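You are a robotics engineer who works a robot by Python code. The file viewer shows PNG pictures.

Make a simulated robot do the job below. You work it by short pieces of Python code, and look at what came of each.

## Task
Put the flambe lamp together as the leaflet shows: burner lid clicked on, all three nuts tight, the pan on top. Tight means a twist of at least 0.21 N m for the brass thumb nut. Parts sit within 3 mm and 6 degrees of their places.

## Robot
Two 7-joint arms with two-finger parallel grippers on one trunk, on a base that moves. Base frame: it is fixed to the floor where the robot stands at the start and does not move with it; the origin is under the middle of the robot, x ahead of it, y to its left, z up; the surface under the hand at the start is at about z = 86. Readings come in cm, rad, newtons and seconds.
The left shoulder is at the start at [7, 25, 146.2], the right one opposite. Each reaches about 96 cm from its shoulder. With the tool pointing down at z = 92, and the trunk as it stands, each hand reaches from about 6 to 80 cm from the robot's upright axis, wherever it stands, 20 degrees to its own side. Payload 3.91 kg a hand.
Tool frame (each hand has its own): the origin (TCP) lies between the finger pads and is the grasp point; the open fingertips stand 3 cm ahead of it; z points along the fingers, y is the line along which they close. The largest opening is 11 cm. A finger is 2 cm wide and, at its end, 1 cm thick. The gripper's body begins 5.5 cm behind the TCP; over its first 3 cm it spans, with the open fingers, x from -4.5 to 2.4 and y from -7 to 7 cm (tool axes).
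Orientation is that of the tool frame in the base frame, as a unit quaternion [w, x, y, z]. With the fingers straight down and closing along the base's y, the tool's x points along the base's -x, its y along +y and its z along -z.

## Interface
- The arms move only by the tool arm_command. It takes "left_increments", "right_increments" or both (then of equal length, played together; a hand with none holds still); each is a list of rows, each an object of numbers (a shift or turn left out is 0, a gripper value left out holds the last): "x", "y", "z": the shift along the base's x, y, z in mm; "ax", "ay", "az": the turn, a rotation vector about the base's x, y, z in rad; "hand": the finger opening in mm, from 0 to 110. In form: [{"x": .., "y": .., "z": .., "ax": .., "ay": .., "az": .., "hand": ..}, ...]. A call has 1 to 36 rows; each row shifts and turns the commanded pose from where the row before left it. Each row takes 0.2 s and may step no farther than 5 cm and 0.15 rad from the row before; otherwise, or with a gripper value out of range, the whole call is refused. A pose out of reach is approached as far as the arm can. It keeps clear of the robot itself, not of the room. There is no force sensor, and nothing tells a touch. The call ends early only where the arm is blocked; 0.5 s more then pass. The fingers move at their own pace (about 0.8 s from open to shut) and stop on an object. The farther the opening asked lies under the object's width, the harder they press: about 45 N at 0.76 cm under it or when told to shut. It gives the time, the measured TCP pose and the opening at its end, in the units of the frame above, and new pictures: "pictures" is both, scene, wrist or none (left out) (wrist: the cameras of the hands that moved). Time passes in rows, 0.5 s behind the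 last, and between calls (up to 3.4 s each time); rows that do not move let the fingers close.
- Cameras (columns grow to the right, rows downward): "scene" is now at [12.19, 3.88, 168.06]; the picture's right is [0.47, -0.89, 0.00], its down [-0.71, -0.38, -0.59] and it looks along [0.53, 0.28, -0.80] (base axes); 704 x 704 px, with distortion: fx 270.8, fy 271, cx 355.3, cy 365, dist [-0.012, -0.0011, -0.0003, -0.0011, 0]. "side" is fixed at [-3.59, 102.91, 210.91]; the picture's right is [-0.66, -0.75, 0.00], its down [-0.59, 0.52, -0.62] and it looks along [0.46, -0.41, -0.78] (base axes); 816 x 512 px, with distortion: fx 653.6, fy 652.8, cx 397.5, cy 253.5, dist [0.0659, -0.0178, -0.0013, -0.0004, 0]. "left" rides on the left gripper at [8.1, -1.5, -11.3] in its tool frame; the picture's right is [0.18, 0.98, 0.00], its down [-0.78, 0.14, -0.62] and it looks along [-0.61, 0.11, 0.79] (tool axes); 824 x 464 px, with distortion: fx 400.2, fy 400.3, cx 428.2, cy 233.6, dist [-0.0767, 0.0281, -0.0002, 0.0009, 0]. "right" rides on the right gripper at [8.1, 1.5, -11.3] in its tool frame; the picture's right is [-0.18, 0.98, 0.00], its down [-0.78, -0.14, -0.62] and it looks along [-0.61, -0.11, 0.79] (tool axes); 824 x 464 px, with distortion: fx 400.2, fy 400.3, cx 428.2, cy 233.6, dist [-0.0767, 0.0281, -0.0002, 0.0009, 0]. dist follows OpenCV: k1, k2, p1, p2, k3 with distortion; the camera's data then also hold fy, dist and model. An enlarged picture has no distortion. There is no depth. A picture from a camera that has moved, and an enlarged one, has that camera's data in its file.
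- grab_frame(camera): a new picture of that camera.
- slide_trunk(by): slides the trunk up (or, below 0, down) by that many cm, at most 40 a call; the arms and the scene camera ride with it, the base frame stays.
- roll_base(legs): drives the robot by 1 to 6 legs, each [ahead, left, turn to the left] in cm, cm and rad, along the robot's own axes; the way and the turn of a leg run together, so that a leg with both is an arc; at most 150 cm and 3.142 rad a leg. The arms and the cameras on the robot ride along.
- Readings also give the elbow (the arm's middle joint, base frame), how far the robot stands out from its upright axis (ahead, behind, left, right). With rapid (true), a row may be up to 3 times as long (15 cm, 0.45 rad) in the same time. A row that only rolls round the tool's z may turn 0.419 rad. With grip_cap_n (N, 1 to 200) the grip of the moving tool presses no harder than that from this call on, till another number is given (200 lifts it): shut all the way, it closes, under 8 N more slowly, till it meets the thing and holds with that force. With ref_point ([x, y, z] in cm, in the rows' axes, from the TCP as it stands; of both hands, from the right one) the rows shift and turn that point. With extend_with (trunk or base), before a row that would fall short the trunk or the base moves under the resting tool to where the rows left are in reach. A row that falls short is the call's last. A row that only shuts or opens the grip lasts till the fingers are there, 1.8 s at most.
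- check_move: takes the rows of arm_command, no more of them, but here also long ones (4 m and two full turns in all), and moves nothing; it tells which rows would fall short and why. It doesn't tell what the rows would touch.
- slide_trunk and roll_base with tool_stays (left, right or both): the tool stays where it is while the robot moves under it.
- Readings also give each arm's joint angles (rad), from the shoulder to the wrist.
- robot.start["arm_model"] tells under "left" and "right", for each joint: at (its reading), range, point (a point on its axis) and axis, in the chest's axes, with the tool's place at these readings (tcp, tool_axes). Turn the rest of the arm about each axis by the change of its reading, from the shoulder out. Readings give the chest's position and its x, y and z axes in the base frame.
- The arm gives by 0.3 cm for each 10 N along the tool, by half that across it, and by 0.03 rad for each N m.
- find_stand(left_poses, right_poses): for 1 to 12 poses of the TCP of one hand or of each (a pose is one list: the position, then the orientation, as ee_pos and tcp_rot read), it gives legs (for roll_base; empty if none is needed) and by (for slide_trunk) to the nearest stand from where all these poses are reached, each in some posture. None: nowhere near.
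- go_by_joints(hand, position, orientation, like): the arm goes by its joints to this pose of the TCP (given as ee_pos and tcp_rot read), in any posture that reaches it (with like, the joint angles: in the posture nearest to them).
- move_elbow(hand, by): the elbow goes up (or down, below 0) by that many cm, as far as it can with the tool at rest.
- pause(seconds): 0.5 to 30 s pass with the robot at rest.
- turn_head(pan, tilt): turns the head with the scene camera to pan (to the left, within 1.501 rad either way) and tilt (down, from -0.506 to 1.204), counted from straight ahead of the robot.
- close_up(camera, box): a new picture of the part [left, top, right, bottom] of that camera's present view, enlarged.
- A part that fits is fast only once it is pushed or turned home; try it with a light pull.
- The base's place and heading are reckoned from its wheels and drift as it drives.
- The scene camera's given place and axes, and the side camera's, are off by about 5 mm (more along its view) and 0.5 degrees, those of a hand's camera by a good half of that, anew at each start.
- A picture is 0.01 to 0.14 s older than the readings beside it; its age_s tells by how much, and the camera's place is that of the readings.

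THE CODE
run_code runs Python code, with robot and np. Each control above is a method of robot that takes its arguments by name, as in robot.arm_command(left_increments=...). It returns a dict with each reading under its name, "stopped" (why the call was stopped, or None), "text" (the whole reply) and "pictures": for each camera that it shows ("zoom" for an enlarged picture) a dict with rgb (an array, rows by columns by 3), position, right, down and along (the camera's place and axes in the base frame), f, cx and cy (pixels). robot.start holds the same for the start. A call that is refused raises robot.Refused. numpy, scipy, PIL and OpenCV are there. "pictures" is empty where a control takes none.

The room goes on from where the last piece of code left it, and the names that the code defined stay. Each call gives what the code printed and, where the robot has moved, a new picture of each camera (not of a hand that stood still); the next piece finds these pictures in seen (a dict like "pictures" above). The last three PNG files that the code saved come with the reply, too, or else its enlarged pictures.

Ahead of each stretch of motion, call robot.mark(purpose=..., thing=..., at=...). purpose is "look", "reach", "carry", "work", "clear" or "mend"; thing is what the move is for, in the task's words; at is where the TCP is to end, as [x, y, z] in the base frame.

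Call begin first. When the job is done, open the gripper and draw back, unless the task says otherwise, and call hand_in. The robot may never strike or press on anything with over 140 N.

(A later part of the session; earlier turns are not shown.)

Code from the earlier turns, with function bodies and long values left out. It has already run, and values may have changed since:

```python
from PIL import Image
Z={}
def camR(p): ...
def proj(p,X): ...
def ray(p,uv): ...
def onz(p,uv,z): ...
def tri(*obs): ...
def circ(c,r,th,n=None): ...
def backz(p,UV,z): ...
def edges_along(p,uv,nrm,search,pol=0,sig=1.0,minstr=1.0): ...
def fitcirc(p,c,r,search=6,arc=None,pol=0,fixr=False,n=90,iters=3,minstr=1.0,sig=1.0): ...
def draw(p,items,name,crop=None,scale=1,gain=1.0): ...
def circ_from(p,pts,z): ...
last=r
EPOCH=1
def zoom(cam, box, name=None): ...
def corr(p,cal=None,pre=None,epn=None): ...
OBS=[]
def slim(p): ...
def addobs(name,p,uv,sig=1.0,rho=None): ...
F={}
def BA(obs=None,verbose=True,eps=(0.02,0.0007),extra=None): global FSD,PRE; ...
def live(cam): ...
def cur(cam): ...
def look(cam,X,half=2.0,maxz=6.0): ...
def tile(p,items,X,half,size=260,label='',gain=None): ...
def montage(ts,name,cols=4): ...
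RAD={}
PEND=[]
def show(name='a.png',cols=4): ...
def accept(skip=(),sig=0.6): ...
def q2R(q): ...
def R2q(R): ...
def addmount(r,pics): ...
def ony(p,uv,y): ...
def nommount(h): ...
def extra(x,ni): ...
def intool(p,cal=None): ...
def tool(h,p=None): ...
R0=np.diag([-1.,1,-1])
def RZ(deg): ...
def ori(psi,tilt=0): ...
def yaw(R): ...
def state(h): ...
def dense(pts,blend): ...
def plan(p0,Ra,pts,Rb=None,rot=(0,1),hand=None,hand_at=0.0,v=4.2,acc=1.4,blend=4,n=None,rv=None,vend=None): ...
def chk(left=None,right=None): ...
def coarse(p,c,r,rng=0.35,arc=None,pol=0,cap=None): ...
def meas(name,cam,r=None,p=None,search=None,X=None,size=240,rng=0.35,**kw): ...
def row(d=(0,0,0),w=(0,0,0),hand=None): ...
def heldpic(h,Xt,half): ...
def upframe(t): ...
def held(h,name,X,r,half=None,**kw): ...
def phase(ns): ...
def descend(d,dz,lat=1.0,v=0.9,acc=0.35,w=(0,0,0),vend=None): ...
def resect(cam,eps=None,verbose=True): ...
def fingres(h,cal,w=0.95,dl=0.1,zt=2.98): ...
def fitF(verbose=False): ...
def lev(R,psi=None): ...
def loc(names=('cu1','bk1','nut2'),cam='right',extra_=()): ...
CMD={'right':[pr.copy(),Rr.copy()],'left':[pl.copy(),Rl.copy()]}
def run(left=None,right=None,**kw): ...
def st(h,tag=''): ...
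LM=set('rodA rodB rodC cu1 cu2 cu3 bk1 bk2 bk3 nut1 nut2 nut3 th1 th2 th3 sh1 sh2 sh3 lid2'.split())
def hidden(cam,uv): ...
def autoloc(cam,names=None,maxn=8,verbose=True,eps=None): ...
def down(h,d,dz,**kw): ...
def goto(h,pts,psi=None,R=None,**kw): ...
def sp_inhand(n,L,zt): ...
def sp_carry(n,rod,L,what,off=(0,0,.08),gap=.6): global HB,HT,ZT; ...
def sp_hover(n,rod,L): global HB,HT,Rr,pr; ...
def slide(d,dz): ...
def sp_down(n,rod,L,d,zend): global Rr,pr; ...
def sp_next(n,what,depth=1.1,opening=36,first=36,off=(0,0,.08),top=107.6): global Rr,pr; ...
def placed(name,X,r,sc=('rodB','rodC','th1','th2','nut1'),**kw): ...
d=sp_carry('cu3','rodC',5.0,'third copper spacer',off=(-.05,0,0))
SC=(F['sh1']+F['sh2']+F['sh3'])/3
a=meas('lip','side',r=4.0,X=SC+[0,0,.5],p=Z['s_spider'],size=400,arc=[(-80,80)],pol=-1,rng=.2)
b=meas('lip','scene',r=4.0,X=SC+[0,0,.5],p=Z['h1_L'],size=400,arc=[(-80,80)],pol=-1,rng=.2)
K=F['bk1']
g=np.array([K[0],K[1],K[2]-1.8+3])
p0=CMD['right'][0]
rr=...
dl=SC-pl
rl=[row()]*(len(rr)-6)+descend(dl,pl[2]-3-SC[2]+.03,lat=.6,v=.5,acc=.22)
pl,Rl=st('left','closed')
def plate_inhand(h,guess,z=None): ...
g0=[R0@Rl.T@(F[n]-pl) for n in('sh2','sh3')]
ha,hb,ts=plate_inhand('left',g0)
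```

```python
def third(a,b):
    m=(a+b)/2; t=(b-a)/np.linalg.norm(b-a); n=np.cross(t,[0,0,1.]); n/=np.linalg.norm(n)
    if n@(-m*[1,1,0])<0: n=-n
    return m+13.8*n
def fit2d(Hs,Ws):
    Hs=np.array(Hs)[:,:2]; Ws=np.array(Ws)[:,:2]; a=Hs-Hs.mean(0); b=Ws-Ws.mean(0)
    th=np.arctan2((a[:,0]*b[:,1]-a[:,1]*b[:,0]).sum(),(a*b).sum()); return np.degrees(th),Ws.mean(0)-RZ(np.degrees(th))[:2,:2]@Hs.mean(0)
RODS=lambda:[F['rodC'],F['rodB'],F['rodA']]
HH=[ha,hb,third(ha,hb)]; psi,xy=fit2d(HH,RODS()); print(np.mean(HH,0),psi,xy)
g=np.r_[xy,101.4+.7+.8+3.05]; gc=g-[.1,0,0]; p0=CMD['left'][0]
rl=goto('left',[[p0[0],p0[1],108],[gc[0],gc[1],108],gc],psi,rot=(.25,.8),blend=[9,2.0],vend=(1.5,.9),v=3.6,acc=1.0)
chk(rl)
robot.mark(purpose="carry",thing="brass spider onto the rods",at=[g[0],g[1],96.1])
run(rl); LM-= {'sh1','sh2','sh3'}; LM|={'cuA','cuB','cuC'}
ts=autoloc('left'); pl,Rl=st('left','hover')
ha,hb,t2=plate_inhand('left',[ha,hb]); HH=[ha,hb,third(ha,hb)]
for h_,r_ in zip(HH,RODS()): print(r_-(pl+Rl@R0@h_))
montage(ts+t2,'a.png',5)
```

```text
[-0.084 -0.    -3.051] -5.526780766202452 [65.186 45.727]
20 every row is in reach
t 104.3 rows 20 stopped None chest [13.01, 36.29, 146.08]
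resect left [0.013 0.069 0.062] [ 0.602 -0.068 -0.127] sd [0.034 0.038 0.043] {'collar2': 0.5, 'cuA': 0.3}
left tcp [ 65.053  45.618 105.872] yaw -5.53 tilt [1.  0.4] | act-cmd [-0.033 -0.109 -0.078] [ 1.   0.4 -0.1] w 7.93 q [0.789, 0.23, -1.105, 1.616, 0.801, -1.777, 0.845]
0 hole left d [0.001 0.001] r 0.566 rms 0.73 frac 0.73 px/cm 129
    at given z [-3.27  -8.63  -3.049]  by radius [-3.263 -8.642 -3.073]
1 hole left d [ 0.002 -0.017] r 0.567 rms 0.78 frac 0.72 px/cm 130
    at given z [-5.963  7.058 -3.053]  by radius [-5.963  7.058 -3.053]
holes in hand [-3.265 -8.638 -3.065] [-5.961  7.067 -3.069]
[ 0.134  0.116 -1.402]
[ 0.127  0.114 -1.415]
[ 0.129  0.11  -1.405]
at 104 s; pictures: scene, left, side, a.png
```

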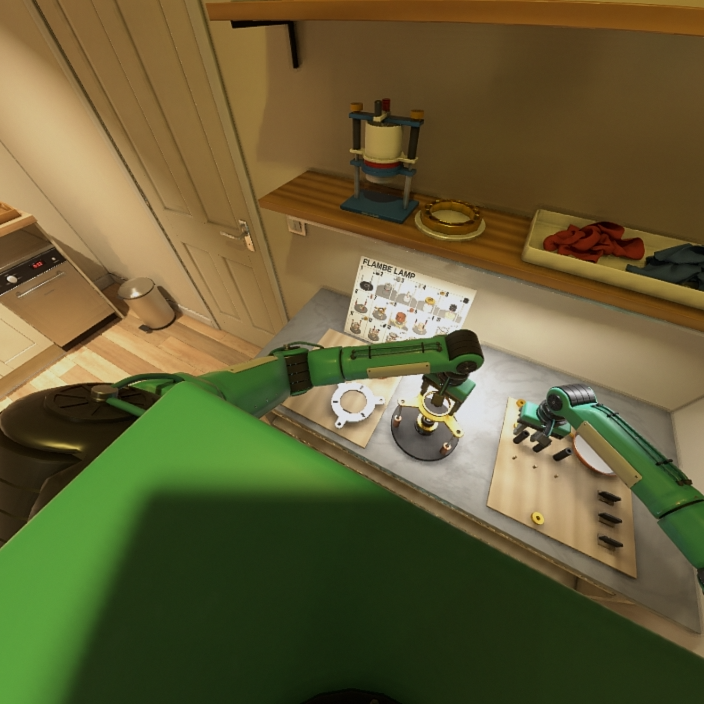

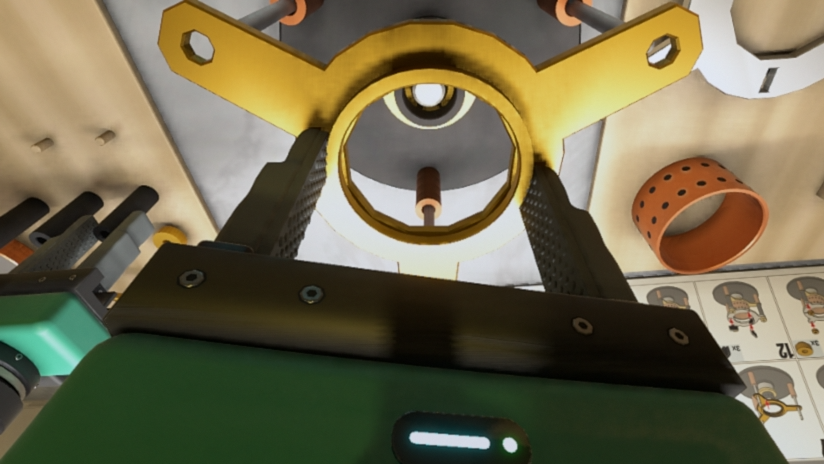

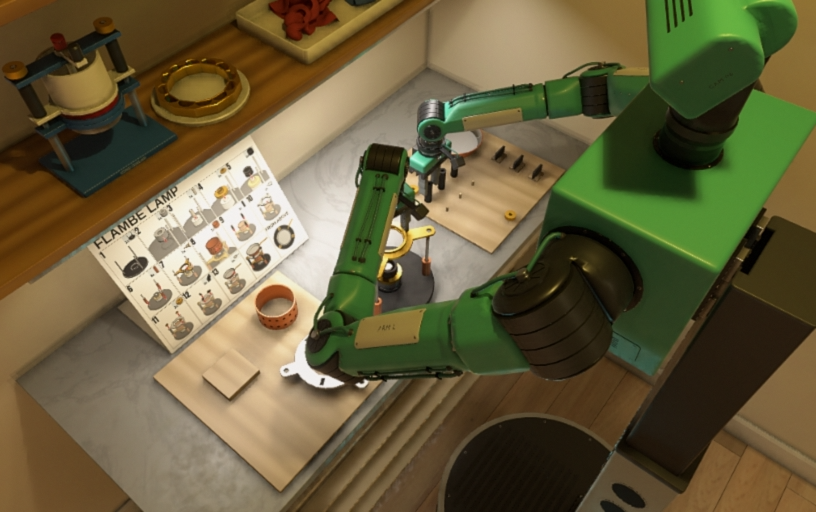

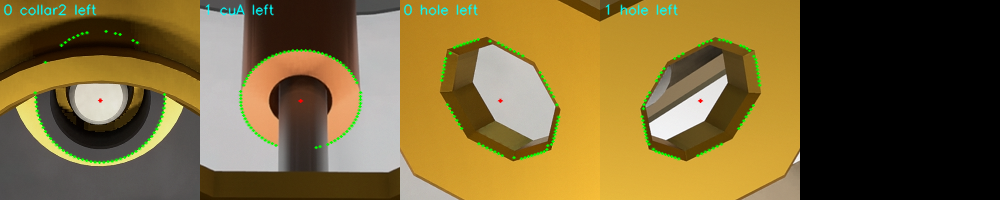

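```python
ts=autoloc('scene',['th1','th2','th3','nut1','cuB','cuC','bk3'])
for h_ in HH[:2]:
    X=pl+Rl@R0@h_
    meas('hole','scene',r=.555,X=X,pol=1,size=200)
meas('hole','side',r=.563,X=pl+Rl@R0@HH[0],pol=1,size=200)
meas('cuC','left',arc=[(90,270)],fixr=True,size=200); meas('cuB','left',arc=[(90,270)],fixr=True,size=200);meas('bk2','left',fixr=True,size=200)
montage(ts+[t for _,_,t in PEND],'a.png',6); PEND.clear()
Z['leaf12']=zoom('left',[700,265,824,345]); Image.fromarray(Z['leaf12']['rgb'][::-1,::-1]).resize((1236,690),Image.BICUBIC).save('b.png')
```

```text
resect scene [0.002 0.012 0.014] [ 0.067  0.026 -0.082] sd [0.055 0.058 0.045] {'cuC': 0.1, 'cuB': 0.0, 'th2': 0.3, 'th1': 0.3, 'nut1': 0.3, 'bk3': 0.2}
0 hole scene d [ 0.039 -0.021] r 0.565 rms 0.18 frac 1.00 px/cm 21
1 hole scene d [ 0.037 -0.   ] r 0.565 rms 0.20 frac 1.00 px/cm 21
2 hole side d [ 0.038 -0.022] r 0.563 rms 0.28 frac 1.00 px/cm 28
3 cuC left d [-0.005  0.002] r 1.000 rms 0.11 frac 0.45 px/cm 83
4 cuB left d [ 0.007 -0.022] r 1.000 rms 0.10 frac 0.46 px/cm 83
5 bk2 left d [ 0.01  -0.042] r 1.000 rms 0.43 frac 0.66 px/cm 49
at 104 s; pictures: a.png, b.png
```

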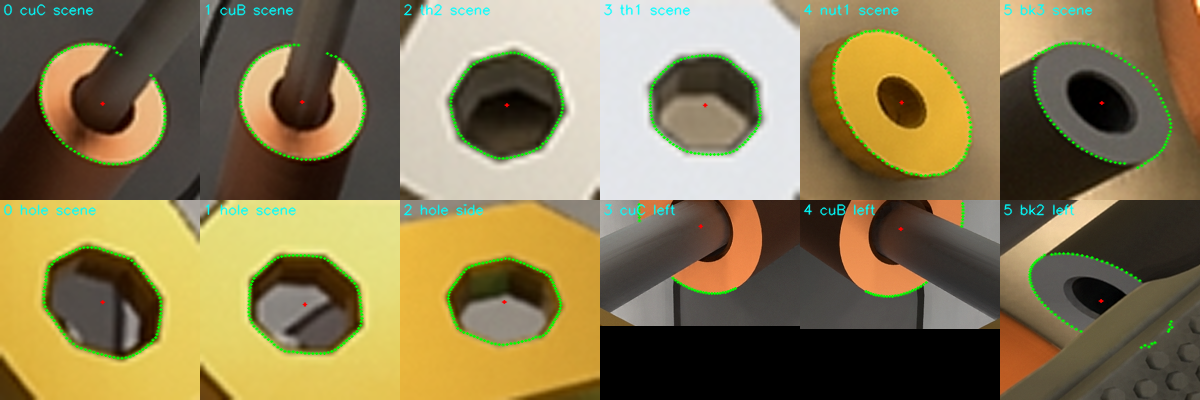

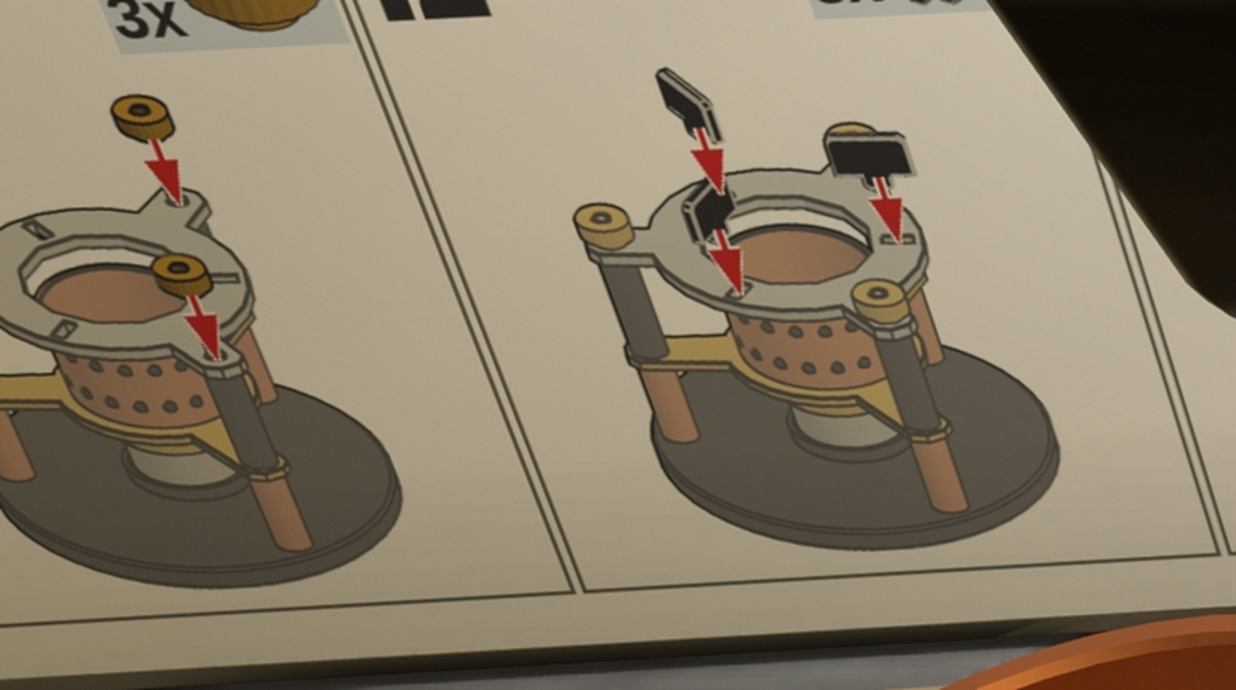

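```python
run(left=descend([.11,.12,0],1.7,lat=.15,v=.35,acc=.15))
ts=autoloc('left'); pl,Rl=st('left','threaded')
ha,hb,t2=plate_inhand('left',[ha,hb]); HH=[ha,hb,third(ha,hb)]
for h_,r_ in zip(HH,RODS()): print(r_-(pl+Rl@R0@h_))
montage(ts+t2,'a.png',5)
```

```text
t 106.0 rows 7 stopped None chest [12.98, 36.27, 146.08]
resect left [-0.042  0.07   0.08 ] [-1.541  1.331  1.128] sd [0.009 0.013 0.008] {'rodC': 1.0, 'rodB': 0.4, 'collar2': 0.7, 'cuA': 0.4, 'bk2': 0.2}
left tcp [ 65.258  45.797 104.208] yaw -5.48 tilt [ 3.3 -0.4] | act-cmd [ 0.062 -0.051 -0.042] [ 3.3 -0.4  0.7] w 7.93 q [0.773, 0.23, -1.115, 1.585, 0.784, -1.74, 0.829]
0 hole left d [ 0.001 -0.004] r 0.566 rms 0.67 frac 0.67 px/cm 128
    at given z [-3.264 -8.642 -3.065]  by radius [-3.253 -8.66  -3.102]
1 hole left d [0.005 0.008] r 0.566 rms 0.76 frac 0.78 px/cm 130
    at given z [-5.957  7.076 -3.069]  by radius [-5.955  7.083 -3.082]
holes in hand [-3.268 -8.636 -3.055] [-5.958  7.07  -3.059]
[-0.079 -0.067  0.274]
[-0.077 -0.069  0.226]
[-0.079 -0.081  0.24 ]
at 106 s; pictures: scene, left, side, a.png
```

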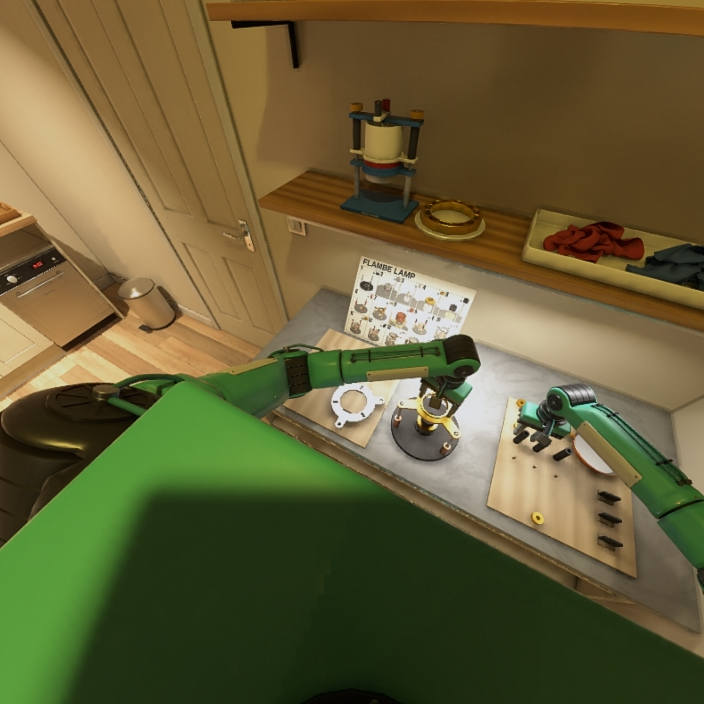

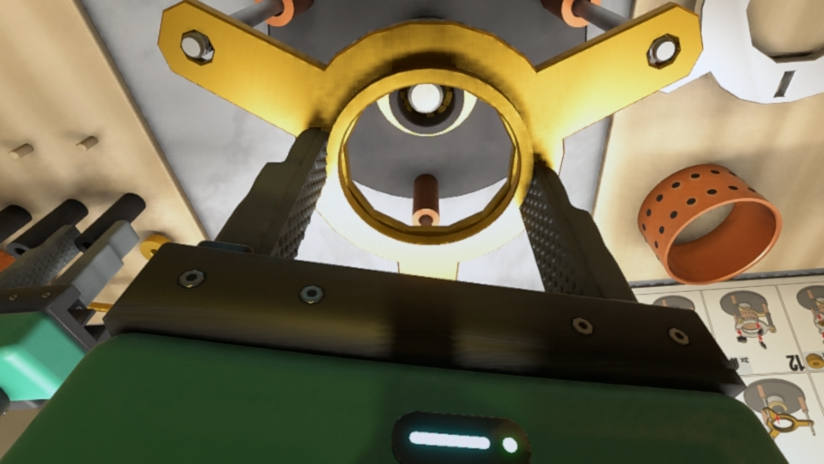

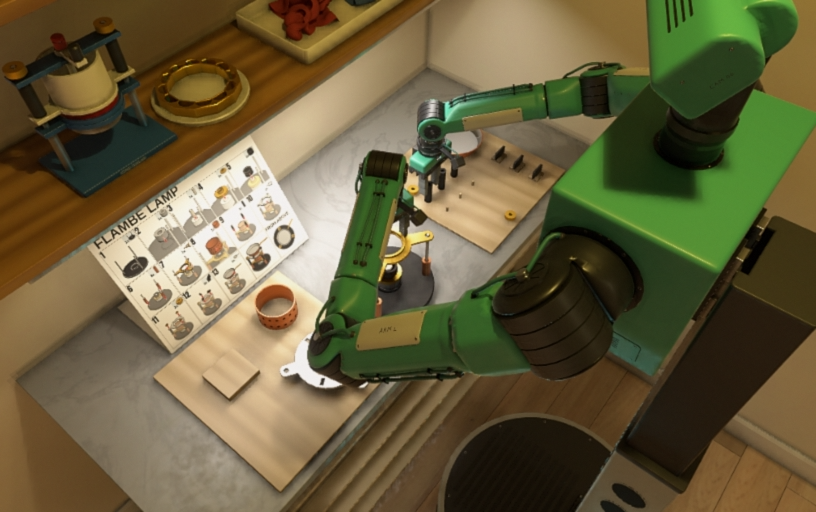

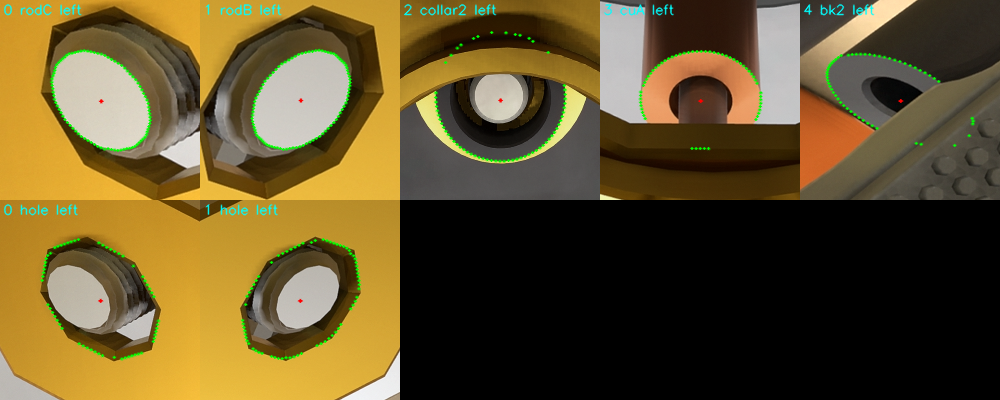

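```python
run(left=descend([-.05,-.05,0],8.14,lat=.6,v=1.1,acc=.3))
LM-={'cuA','cuB','cuC'}
ts=autoloc('left'); pl,Rl=st('left','down')
ha,hb,t2=plate_inhand('left',[ha,hb]); HH=[ha,hb,third(ha,hb)]
for h_,r_ in zip(HH,RODS()): print(pl+Rl@R0@h_,r_)
montage(ts+t2,'a.png',5)
```

```text
t 108.5 rows 11 stopped None chest [13.0, 36.28, 146.04]
resect left [-0.012  0.152  0.023] [1.101 0.084 0.018] sd [0.025 0.026 0.069] {'collar2': 0.4}
left tcp [65.239 45.762 96.036] yaw -5.43 tilt [ 5.7 -4.4] | act-cmd [ 0.093 -0.035 -0.074] [ 5.7 -4.4  1.6] w 7.93 q [0.71, 0.213, -1.173, 1.436, 0.717, -1.574, 0.777]
0 hole left d [-0.008  0.011] r 0.568 rms 0.72 frac 0.54 px/cm 129
    at given z [-3.275 -8.626 -3.055]  by radius [-3.282 -8.614 -3.032]
1 hole left d [-0.003 -0.031] r 0.565 rms 0.71 frac 0.56 px/cm 129
    at given z [-5.961  7.039 -3.059]  by radius [-5.954  7.073 -3.116]
holes in hand [-3.263 -8.645 -3.092] [-5.956  7.061 -3.097]
[61.185 37.483 92.879] [ 61.103  37.455 101.398]
[59.992 53.373 92.96 ] [ 59.927  53.344 101.398]
[74.35  46.461 92.986] [ 74.276  46.406 101.397]
at 109 s; pictures: scene, left, side, a.png
```

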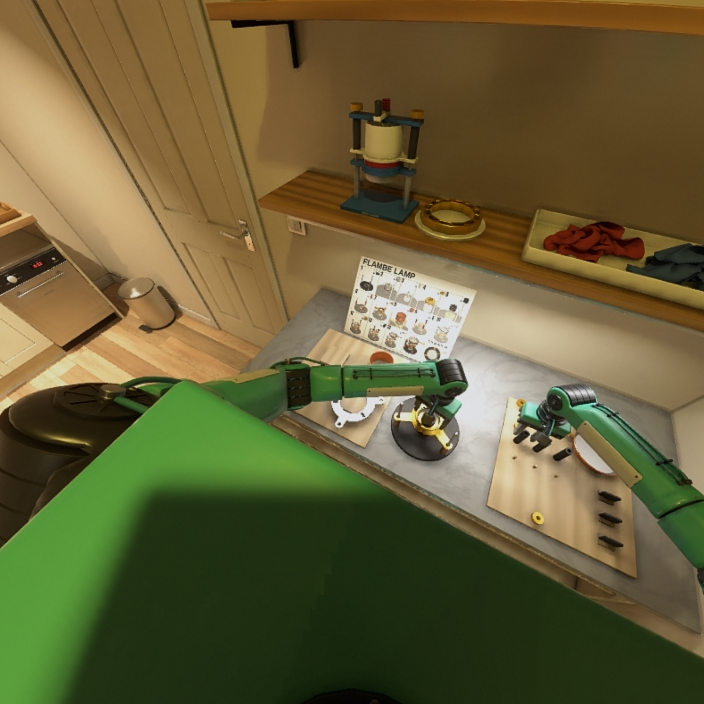

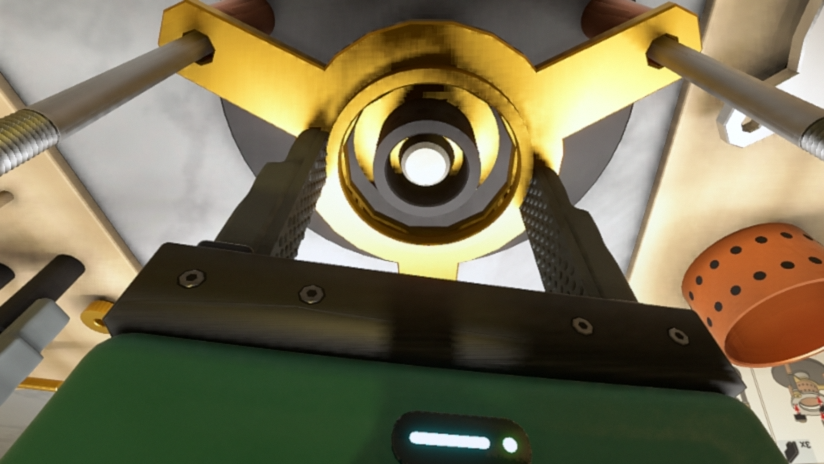

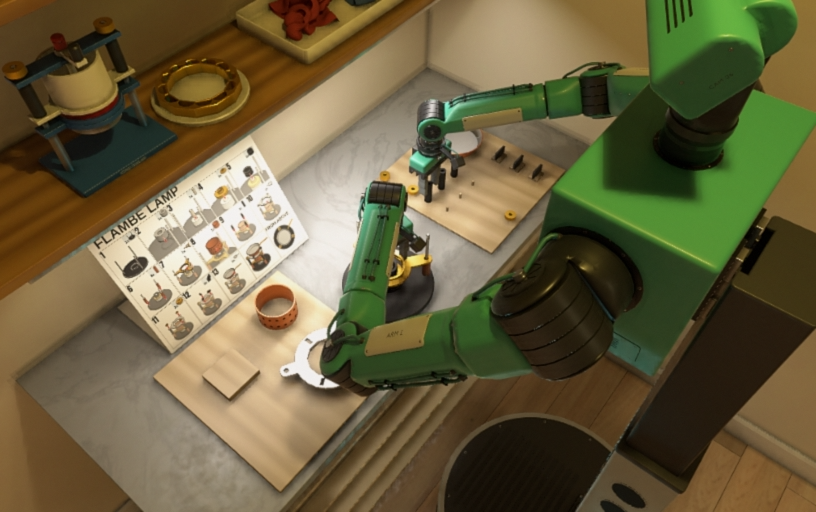

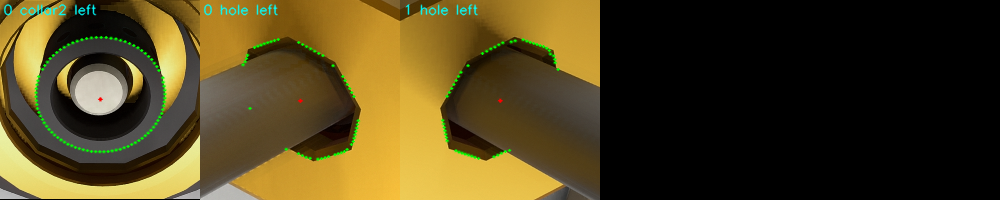

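```python
RAD['wind']=4.5
OBS[:]=[o for o in OBS if o['name']!='wind']
a=meas('wind','side',arc=[(-70,70),(120,240)],size=400,rng=.25,search=2.5); b=meas('wind','left',arc=[(-70,70)],size=400,rng=.25,pol=-1); c=meas('wind','scene',p=Z['h1_L'],arc=[(-70,70),(120,240)],size=400,rng=.2,search=2)
print(tri((a['p'],a['uv']),(b['p'],b['uv']),(c['p'],c['uv'])))
show('a.png',3); PEND.clear()
K=F['wind']; g=np.array([K[0],K[1],K[2]-2.5+3]); p0=CMD['left'][0]
rl=[{'hand':94.}]+goto('left',[[p0[0],p0[1],100.5],[g[0],g[1],100],g],-5.5,blend=[2.5,3.5],vend=(2,1.2),hand=108,hand_at=.5)
robot.mark(purpose="reach",thing="copper windscreen",at=g.tolist())
run(rl)
pl,Rl=st('left','grasp wind')
f=held('left','wind',R0@Rl.T@(K-pl),4.5,arc=[(-60,60)],size=400,pol=-1); f2=held('left','windbot',R0@Rl.T@(np.r_[K[:2],86.72]-pl),4.5,arc=[(-60,60)],size=400)
show('b.png',2); PEND.clear()
```

```text
0 wind side d [0.101 0.031] r 4.452 rms 0.12 frac 1.00 px/cm 27
1 wind left d [0.183 0.255] r 4.475 rms 0.29 frac 0.60 px/cm 24
2 wind scene d [-0.036  0.025] r 4.311 rms 0.38 frac 0.97 px/cm 13
(array([74.969, 69.831, 91.922]), [0.04, 0.05, 0.09])
t 112.6 rows 14 stopped None chest [13.12, 36.33, 146.04]
left tcp [75.124 69.837 92.196] yaw -5.49 tilt [4.9 1. ] | act-cmd [ 0.152  0.042 -0.13 ] [4.9 1.  0.1] w 10.8 q [0.805, 0.382, -1.026, 1.014, 0.867, -1.356, 0.243]
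0 wind left d [ 0.326 -0.007] r 4.667 rms 0.51 frac 0.62 px/cm 33
    at given z [ 0.179 -0.064 -0.37 ]  by radius [-0.104 -0.113  0.045]
1 windbot left d [0.102 0.07 ] r 4.438 rms 0.33 frac 0.93 px/cm 32
    at given z [-0.037 -0.012 -5.476]  by radius [ 0.07   0.007 -5.71 ]
at 113 s; pictures: scene, left, side, a.png, b.png
```

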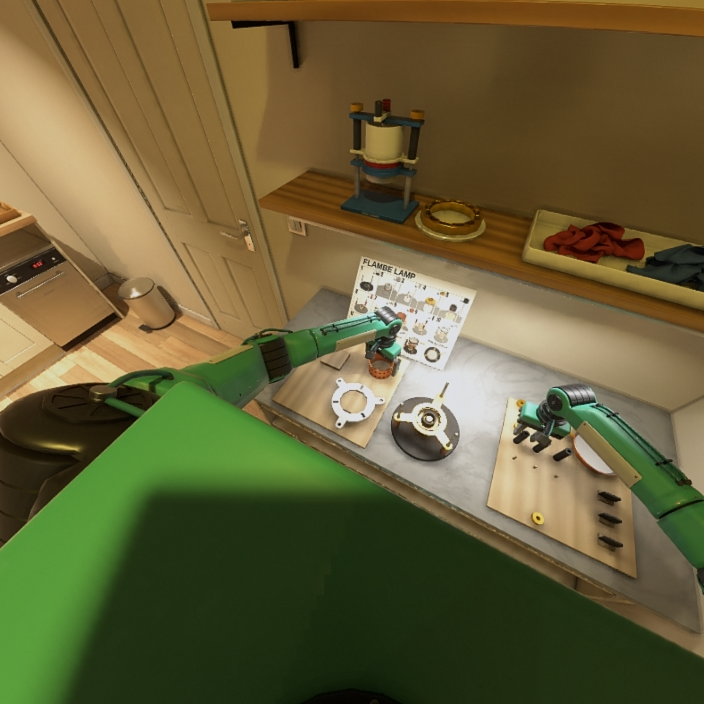

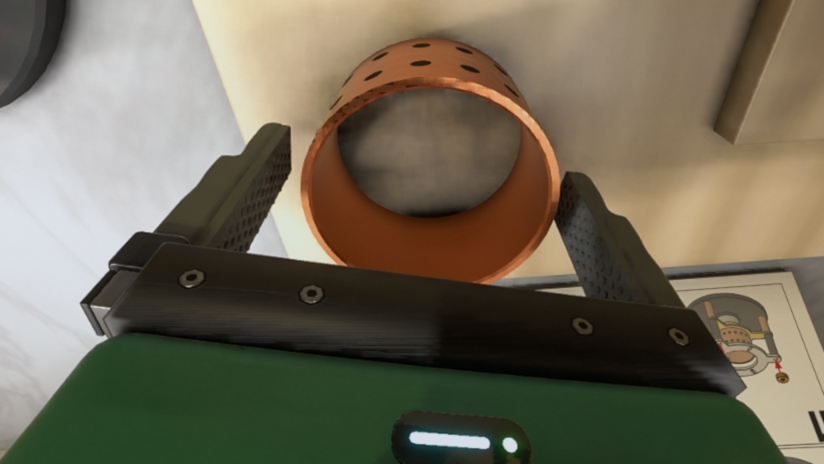

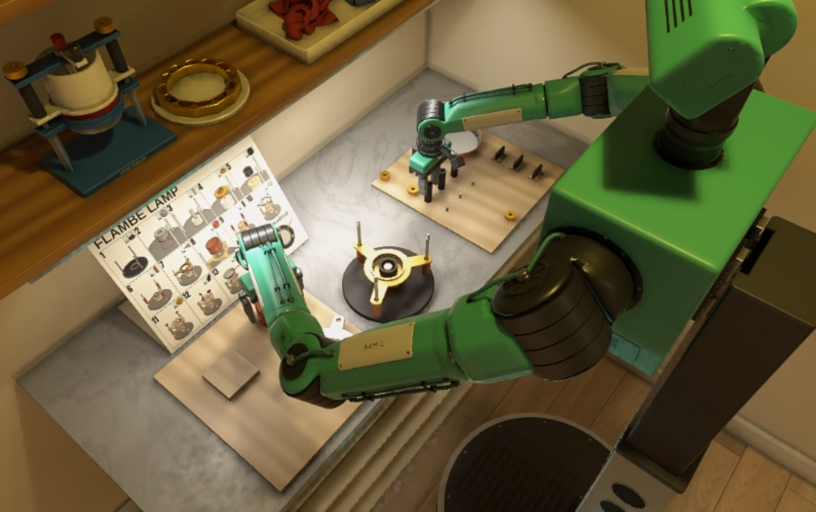

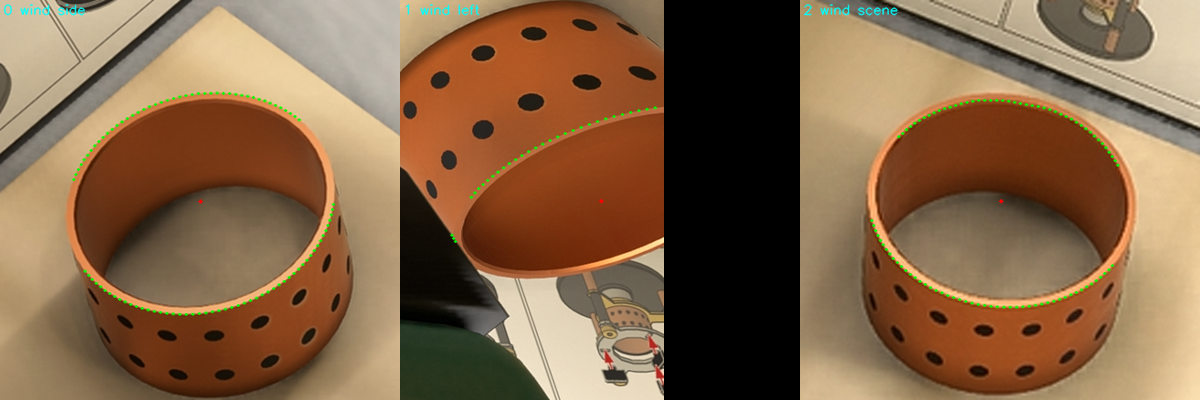

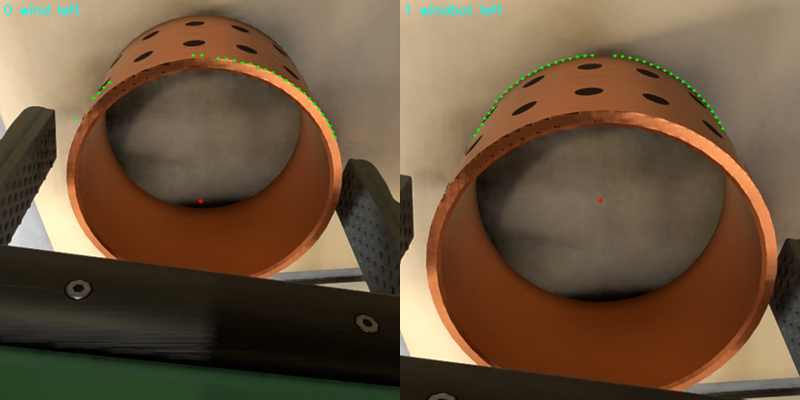

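```python
ts=autoloc('scene',['rodB','rodC','th1','th2','nut1','bk3'])
for n in('rodA','rodB','rodC'): meas(n,'side',pol=-1,size=200)
fs=[meas('lip',c,r=4.0,X=[65.15,45.77,93.6],arc=[(-85,85)],pol=-1,size=200,rng=.2,fixr=True) for c in('side','scene')]
F['lip'],e=tri(*[(f['p'],f['uv']) for f in fs]); print('lip',F['lip'],e); RAD['lip']=4.0
ts+=[t for _,_,t in PEND]; PEND.clear()
run(left=[{'hand':0}],grip_cap_n=25)
pl,Rl=st('left','closed')
ZB=86.72-pl[2]
def wind_inhand():
    f=held('left','windbot',[0,0,ZB],4.45,arc=[(-65,65)],size=200,fixr=True,rng=.3)
    f2=held('left','windin',f['c']+[0,0,.1],4.05,arc=[(110,250)],size=200,rng=0,search=5)
    t=[t for _,_,t in PEND]; PEND.clear(); return f['c'].copy(),t
HW,t2=wind_inhand(); montage(ts+t2,'a.png',7)
assert abs(last['left_gripper_width']-8.85)<.2 and np.linalg.norm(HW[:2])<.4
g=F['lip']+[0,0,.7]-ori(-5.5)@R0@HW; gc=g-[.03,-.06,-.05]; p0=CMD['left'][0]
rl=goto('left',[[p0[0],p0[1],102.2],[gc[0],gc[1],102.2],gc],-5.5,blend=[6,1.9],vend=(1.5,.9),v=3.6,acc=1.1)
robot.mark(purpose="carry",thing="copper windscreen onto the spider's rim",at=[g[0],g[1],g[2]-1.3])
run(rl); print(g)
ts=autoloc('left'); pl,Rl=st('left','hover')
HW,t2=wind_inhand(); B=pl+Rl@R0@HW; print('bottom',B,F['lip']-B)
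montage(ts+t2,'b.png',6)
```

```text
resect scene [-0.004  0.006  0.017] [ 0.077  0.103 -0.034] sd [0.05  0.055 0.044] {'rodC': 0.1, 'rodB': 0.3, 'th2': 0.3, 'th1': 0.2, 'nut1': 0.4, 'bk3': 0.2}
0 rodA side d [-0.002  0.018] r 0.293 rms 0.21 frac 1.00 px/cm 27
1 rodB side d [0.005 0.021] r 0.296 rms 0.26 frac 1.00 px/cm 29
2 rodC side d [-0.    -0.002] r 0.292 rms 0.16 frac 1.00 px/cm 27
3 lip side d [-0.096  0.083] r 4.000 rms 0.24 frac 0.95 px/cm 26
4 lip scene d [-0.094 -0.035] r 4.000 rms 0.24 frac 1.00 px/cm 19
lip [65.179 45.748 93.381] [0.0, 0.0]
t 113.8 rows 1 stopped None chest [12.96, 36.37, 145.91]
left tcp [75.093 69.712 92.286] yaw -5.46 tilt [-0.4 -0.7] | act-cmd [ 0.121 -0.083 -0.039] [-0.4 -0.7  0.7] w 8.81 q [0.817, 0.393, -1.054, 1.023, 0.895, -1.347, 0.253]
0 windbot left d [-0.079 -0.018] r 4.450 rms 0.22 frac 0.88 px/cm 33
    at given z [-0.079 -0.018 -5.566]  by radius [-0.079 -0.018 -5.566]
1 windin left d [-0.012 -0.009] r 4.105 rms 0.17 frac 1.00 px/cm 36
    at given z [-0.091 -0.027 -5.466]  by radius [-0.193 -0.045 -5.242]
t 117.0 rows 14 stopped None chest [13.07, 36.16, 146.06]
[65.259 45.758 99.648]
resect left [-0.103  0.108  0.085] [ 0.757  0.904 -0.072] sd [0.028 0.02  0.016] {'rodB': 0.1, 'collar2': 0.1}
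left tcp [65.258 45.772 99.715] yaw -5.55 tilt [ 1.8 -0.5] | act-cmd [ 0.028 -0.046  0.017] [ 1.8 -0.5 -0.9] w 8.8 q [0.742, 0.227, -1.155, 1.508, 0.752, -1.644, 0.805]
0 windbot left d [-0.076 -0.018] r 4.450 rms 0.33 frac 0.90 px/cm 33
    at given z [-0.076 -0.018 -5.566]  by radius [-0.076 -0.018 -5.566]
1 windin left d [ 0.004 -0.007] r 4.111 rms 0.08 frac 1.00 px/cm 36
    at given z [-0.072 -0.025 -5.466]  by radius [-0.185 -0.045 -5.219]
bottom [65.183 45.771 94.149] [-0.004 -0.023 -0.767]
at 117 s; pictures: scene, left, side, a.png, b.png
```

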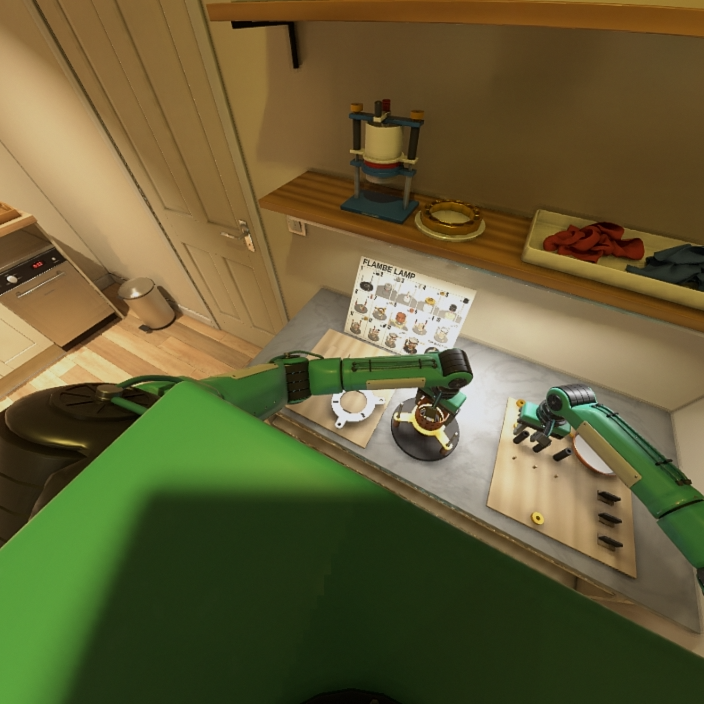

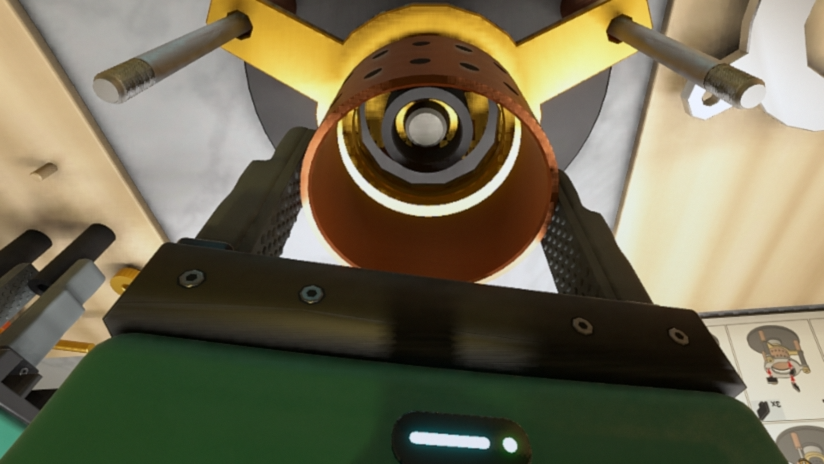

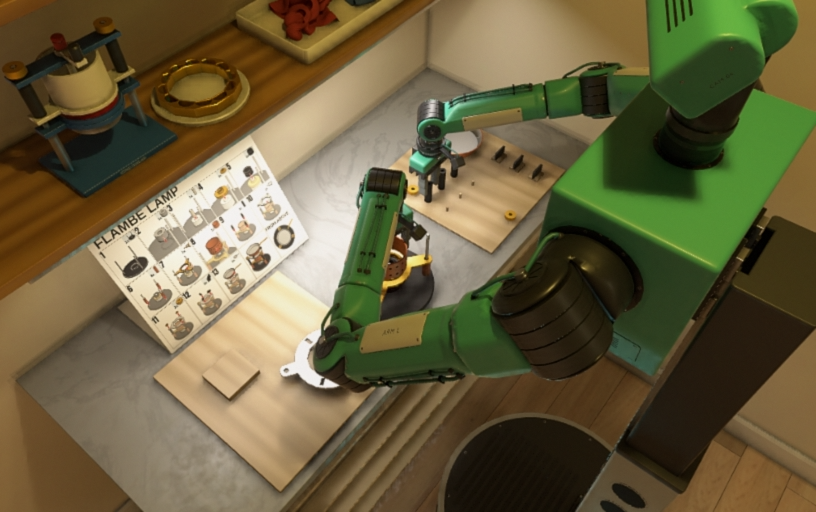

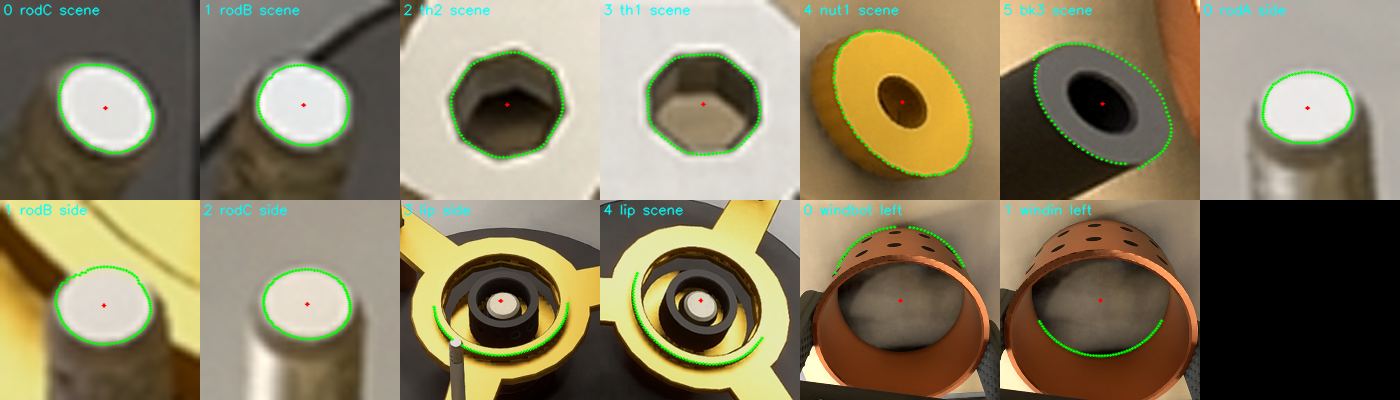

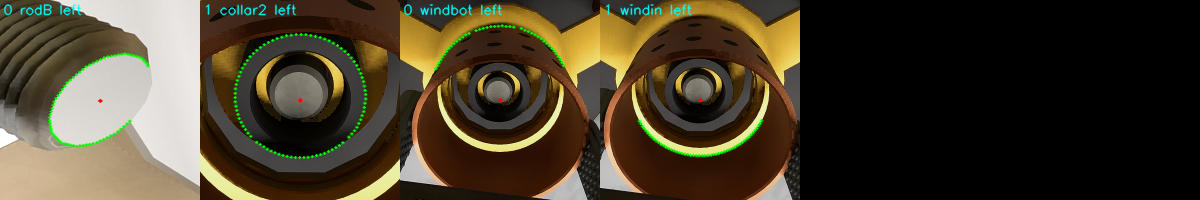

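```python
run(left=descend([-.02,-.02,0],1.36,lat=.15,v=.35,acc=.15))
ts=autoloc('left'); pl,Rl=st('left','down')
HW2,t2=wind_inhand(); B=pl+Rl@R0@HW2; print('bottom',B)
montage(ts+t2,'b.png',6)
Z['top_side']=look('side',(F['th1']+F['th2']+F['th3'])/3,10)
p=look('scene',(F['th1']+F['th2']+F['th3'])/3,10); Image.fromarray(p['rgb']).save('a.png'); Z['top_scene']=p
```

```text
t 118.5 rows 6 stopped None chest [13.02, 36.13, 146.07]
resect left [-0.038  0.063  0.025] [-0.518  0.601 -0.854] sd [0.027 0.018 0.014] {'rodB': 0.3, 'collar2': 0.5}
left tcp [65.349 45.743 98.418] yaw -5.56 tilt [-0.5 -2.2] | act-cmd [ 0.14  -0.055  0.08 ] [-0.5 -2.2 -1.1] w 8.8 q [0.731, 0.222, -1.162, 1.478, 0.742, -1.616, 0.791]
0 windbot left d [-0.077 -0.021] r 4.450 rms 0.40 frac 0.88 px/cm 33
    at given z [-0.077 -0.021 -5.566]  by radius [-0.077 -0.021 -5.566]
1 windin left d [0.131 0.034] r 4.130 rms 0.42 frac 0.88 px/cm 36
    at given z [ 0.054  0.014 -5.466]  by radius [-0.097 -0.014 -5.143]
bottom [65.283 45.727 92.852]
at 118 s; pictures: scene, left, side, b.png, a.png
```

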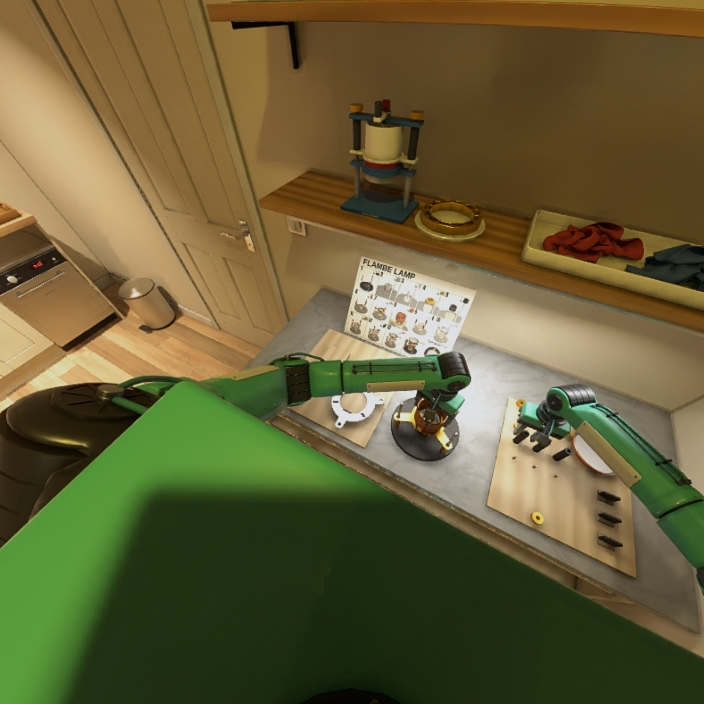

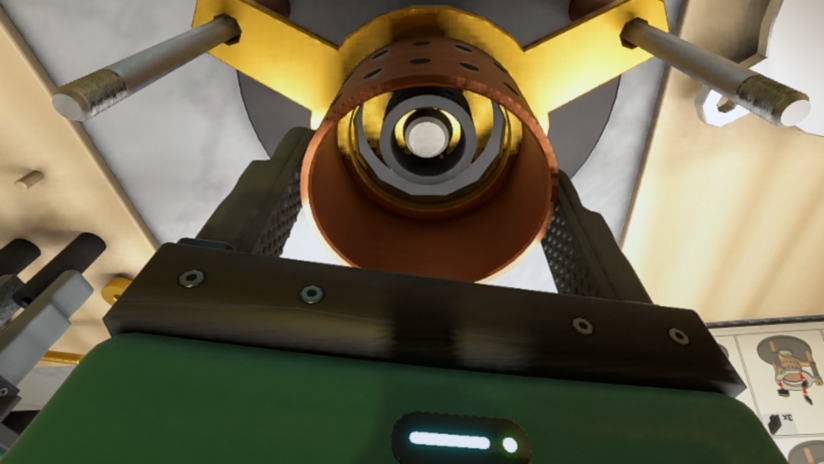

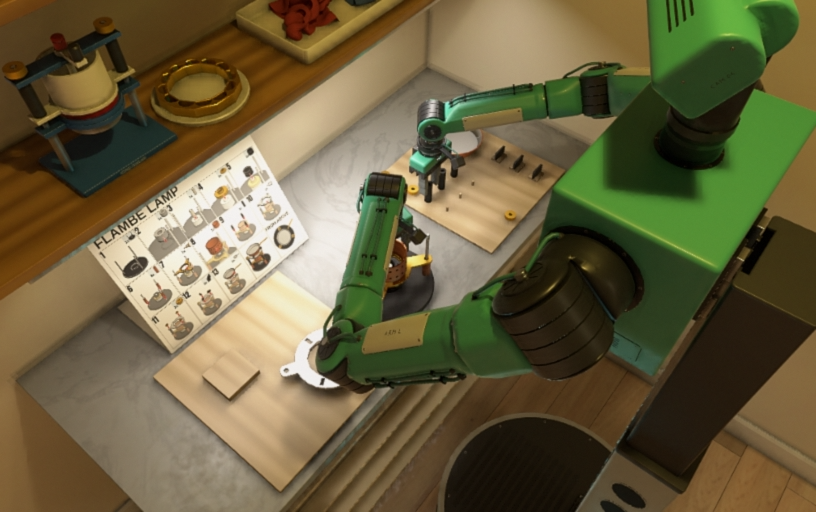

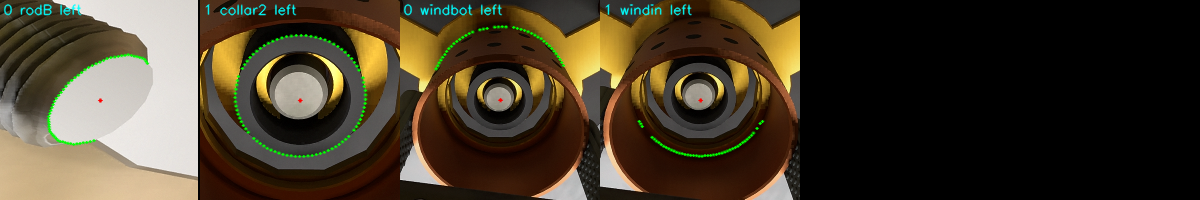

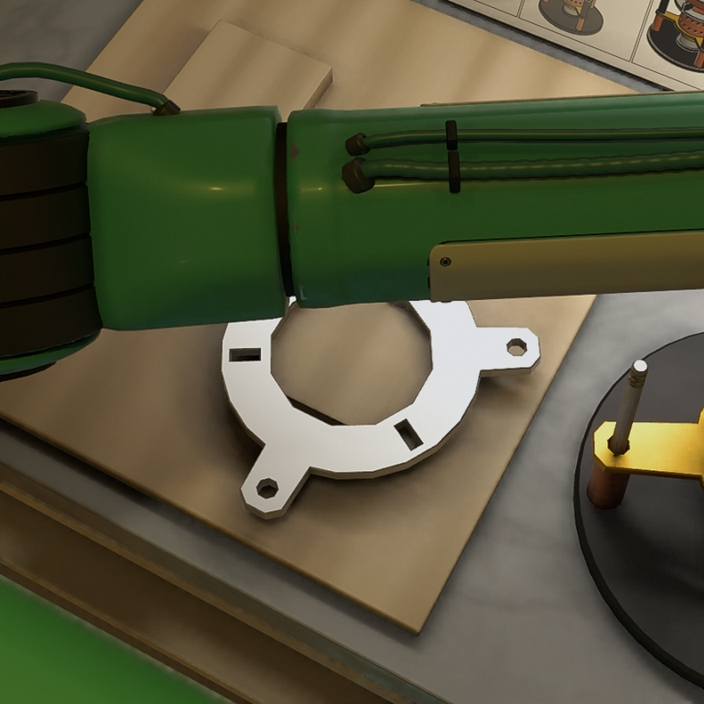

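```python
F['wind2']=np.array([65.27,45.73,98.05]); RAD['wind2']=4.45
p0=CMD['left'][0]; gl=np.array([52.,82.,101.])
rl=[{'hand':104.}]+goto('left',[[p0[0],p0[1],107.5],[59,66,107.5],gl],-50.5,rot=(.3,1),blend=[2.5,8],hand=42,hand_at=.45)
rr=[row()]*(len(rl)-6)+[row(hand=0)]+[row()]*5
chk(rl,rr)
robot.mark(purpose="clear",thing="copper windscreen (left hand); the right grips the first black spacer",at=gl.tolist())
autoloc('right'); pr,Rr=st('right','grasp bk1'); ZT=(R0@Rr.T@(F['bk1']-pr))[2]
run(rl,rr,grip_cap_n=25); LM.discard('bk1')
def sp_carry2(n,rod,L,what,off=(0,0,0),gap=.6):
    global HT,HB
    HT,HB,ts=sp_inhand(n,L,ZT); print(last['right_gripper_width'])
    assert abs(last['right_gripper_width']-1.92)<.2 and np.linalg.norm(HB[:2])<.5
    g=F[rod]+[0,0,gap]-ori(10)@R0@HB; gc=g-np.array(off); p0=CMD['right'][0]; top=gc[2]+2.0
    x0=min(p0[0],76.5)
    rr=goto('right',[[p0[0],p0[1],p0[2]+5],[x0,p0[1]+3,top],[gc[0],gc[1],top],gc],10,blend=[2,6,1.8],vend=(1.5,1.0))
    robot.mark(purpose="carry",thing=what+" onto its rod",at=[g[0],g[1],92.85-HB[2]])
    run(right=rr); return sp_hover(n,rod,L)
ts=autoloc('scene',['rodB','rodC','th1','th2','nut1','bk3'],verbose=False)
fs=[meas('wind2',c,arc=[(-75,75)],fixr=True,pol=-1,size=300,rng=.25) for c in('side','scene')]; print(tri(*[(f['p'],f['uv']) for f in fs])); show('c.png',2); PEND.clear()
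d=sp_carry2('bk1','rodB',6.2,'first black spacer',off=(-.03,.03,-.03))
```

```text
16 every row is in reach
resect right [-0.046  0.006 -0.066] [-0.028  0.729 -0.782] sd [0.021 0.023 0.024] {'bk1': 0.3, 'bk2': 0.2, 'bk3': 0.3}
right tcp [78.284 20.687 94.154] yaw 10.10 tilt [ 0.4 -2.2] | act-cmd [-0.016 -0.092  0.027] [ 0.4 -2.1  1.7] w 3.57 q [0.81, 0.613, -1.187, 1.304, 1.002, -1.321, 0.639]
t 122.9 rows 16 stopped None chest [12.92, 36.51, 146.13]
0 wind2 side d [0.011 0.036] r 4.450 rms 0.07 frac 1.00 px/cm 27
1 wind2 scene d [0.008 0.023] r 4.450 rms 0.16 frac 1.00 px/cm 20
(array([65.293, 45.754, 98.027]), [0.0, 0.0])
0 bk1 right d [ 0.032 -0.018] r 0.998 rms 0.34 frac 0.88 px/cm 126
    at given z [ 0.032 -0.018 -1.227]  by radius [ 0.047 -0.021 -1.25 ]
1 bk1bot right d [-0.004  0.021] r 1.000 rms 0.10 frac 1.00 px/cm 114
    at given z [ 0.028  0.003 -7.427]  by radius [ 0.028  0.003 -7.427]
1.91
t 126.5 rows 16 stopped None chest [12.79, 36.57, 146.16]
resect right [-0.019  0.044  0.017] [-0.827  1.402 -0.768] sd [0.01  0.015 0.007] {'rodB': 0.1, 'rodC': 0.6, 'collar2': 0.2, 'th1': 0.5, 'th3': 0.4, 'bk2': 0.3, 'nut2': 0.5, 'bk3': 0.6}
right tcp [ 59.761  53.353 109.499] yaw 9.97 tilt [-2.6 -5.4] | act-cmd [-0.169  0.046  0.044] [-2.6 -5.4 -0.5] w 0.0 q [0.948, 0.096, -1.3, 1.602, 0.935, -1.752, 1.358]
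0 bk1 right d [0.077 0.352] r 0.999 rms 0.62 frac 0.10 px/cm 126
    at given z [ 0.077  0.352 -1.227]  by radius [ 0.085  0.351 -1.239]
1 bk1bot right d [-0.162 -0.218] r 1.000 rms 0.73 frac 0.14 px/cm 114
    at given z [-0.085  0.135 -7.427]  by radius [-0.085  0.135 -7.427]
bottom [ 59.694  53.451 102.071] to rod [ 0.233 -0.107 -0.673] axis [0.014 0.042 1.   ]
at 126 s; pictures: scene, right, left, side, c.png, a.png, b.png
```

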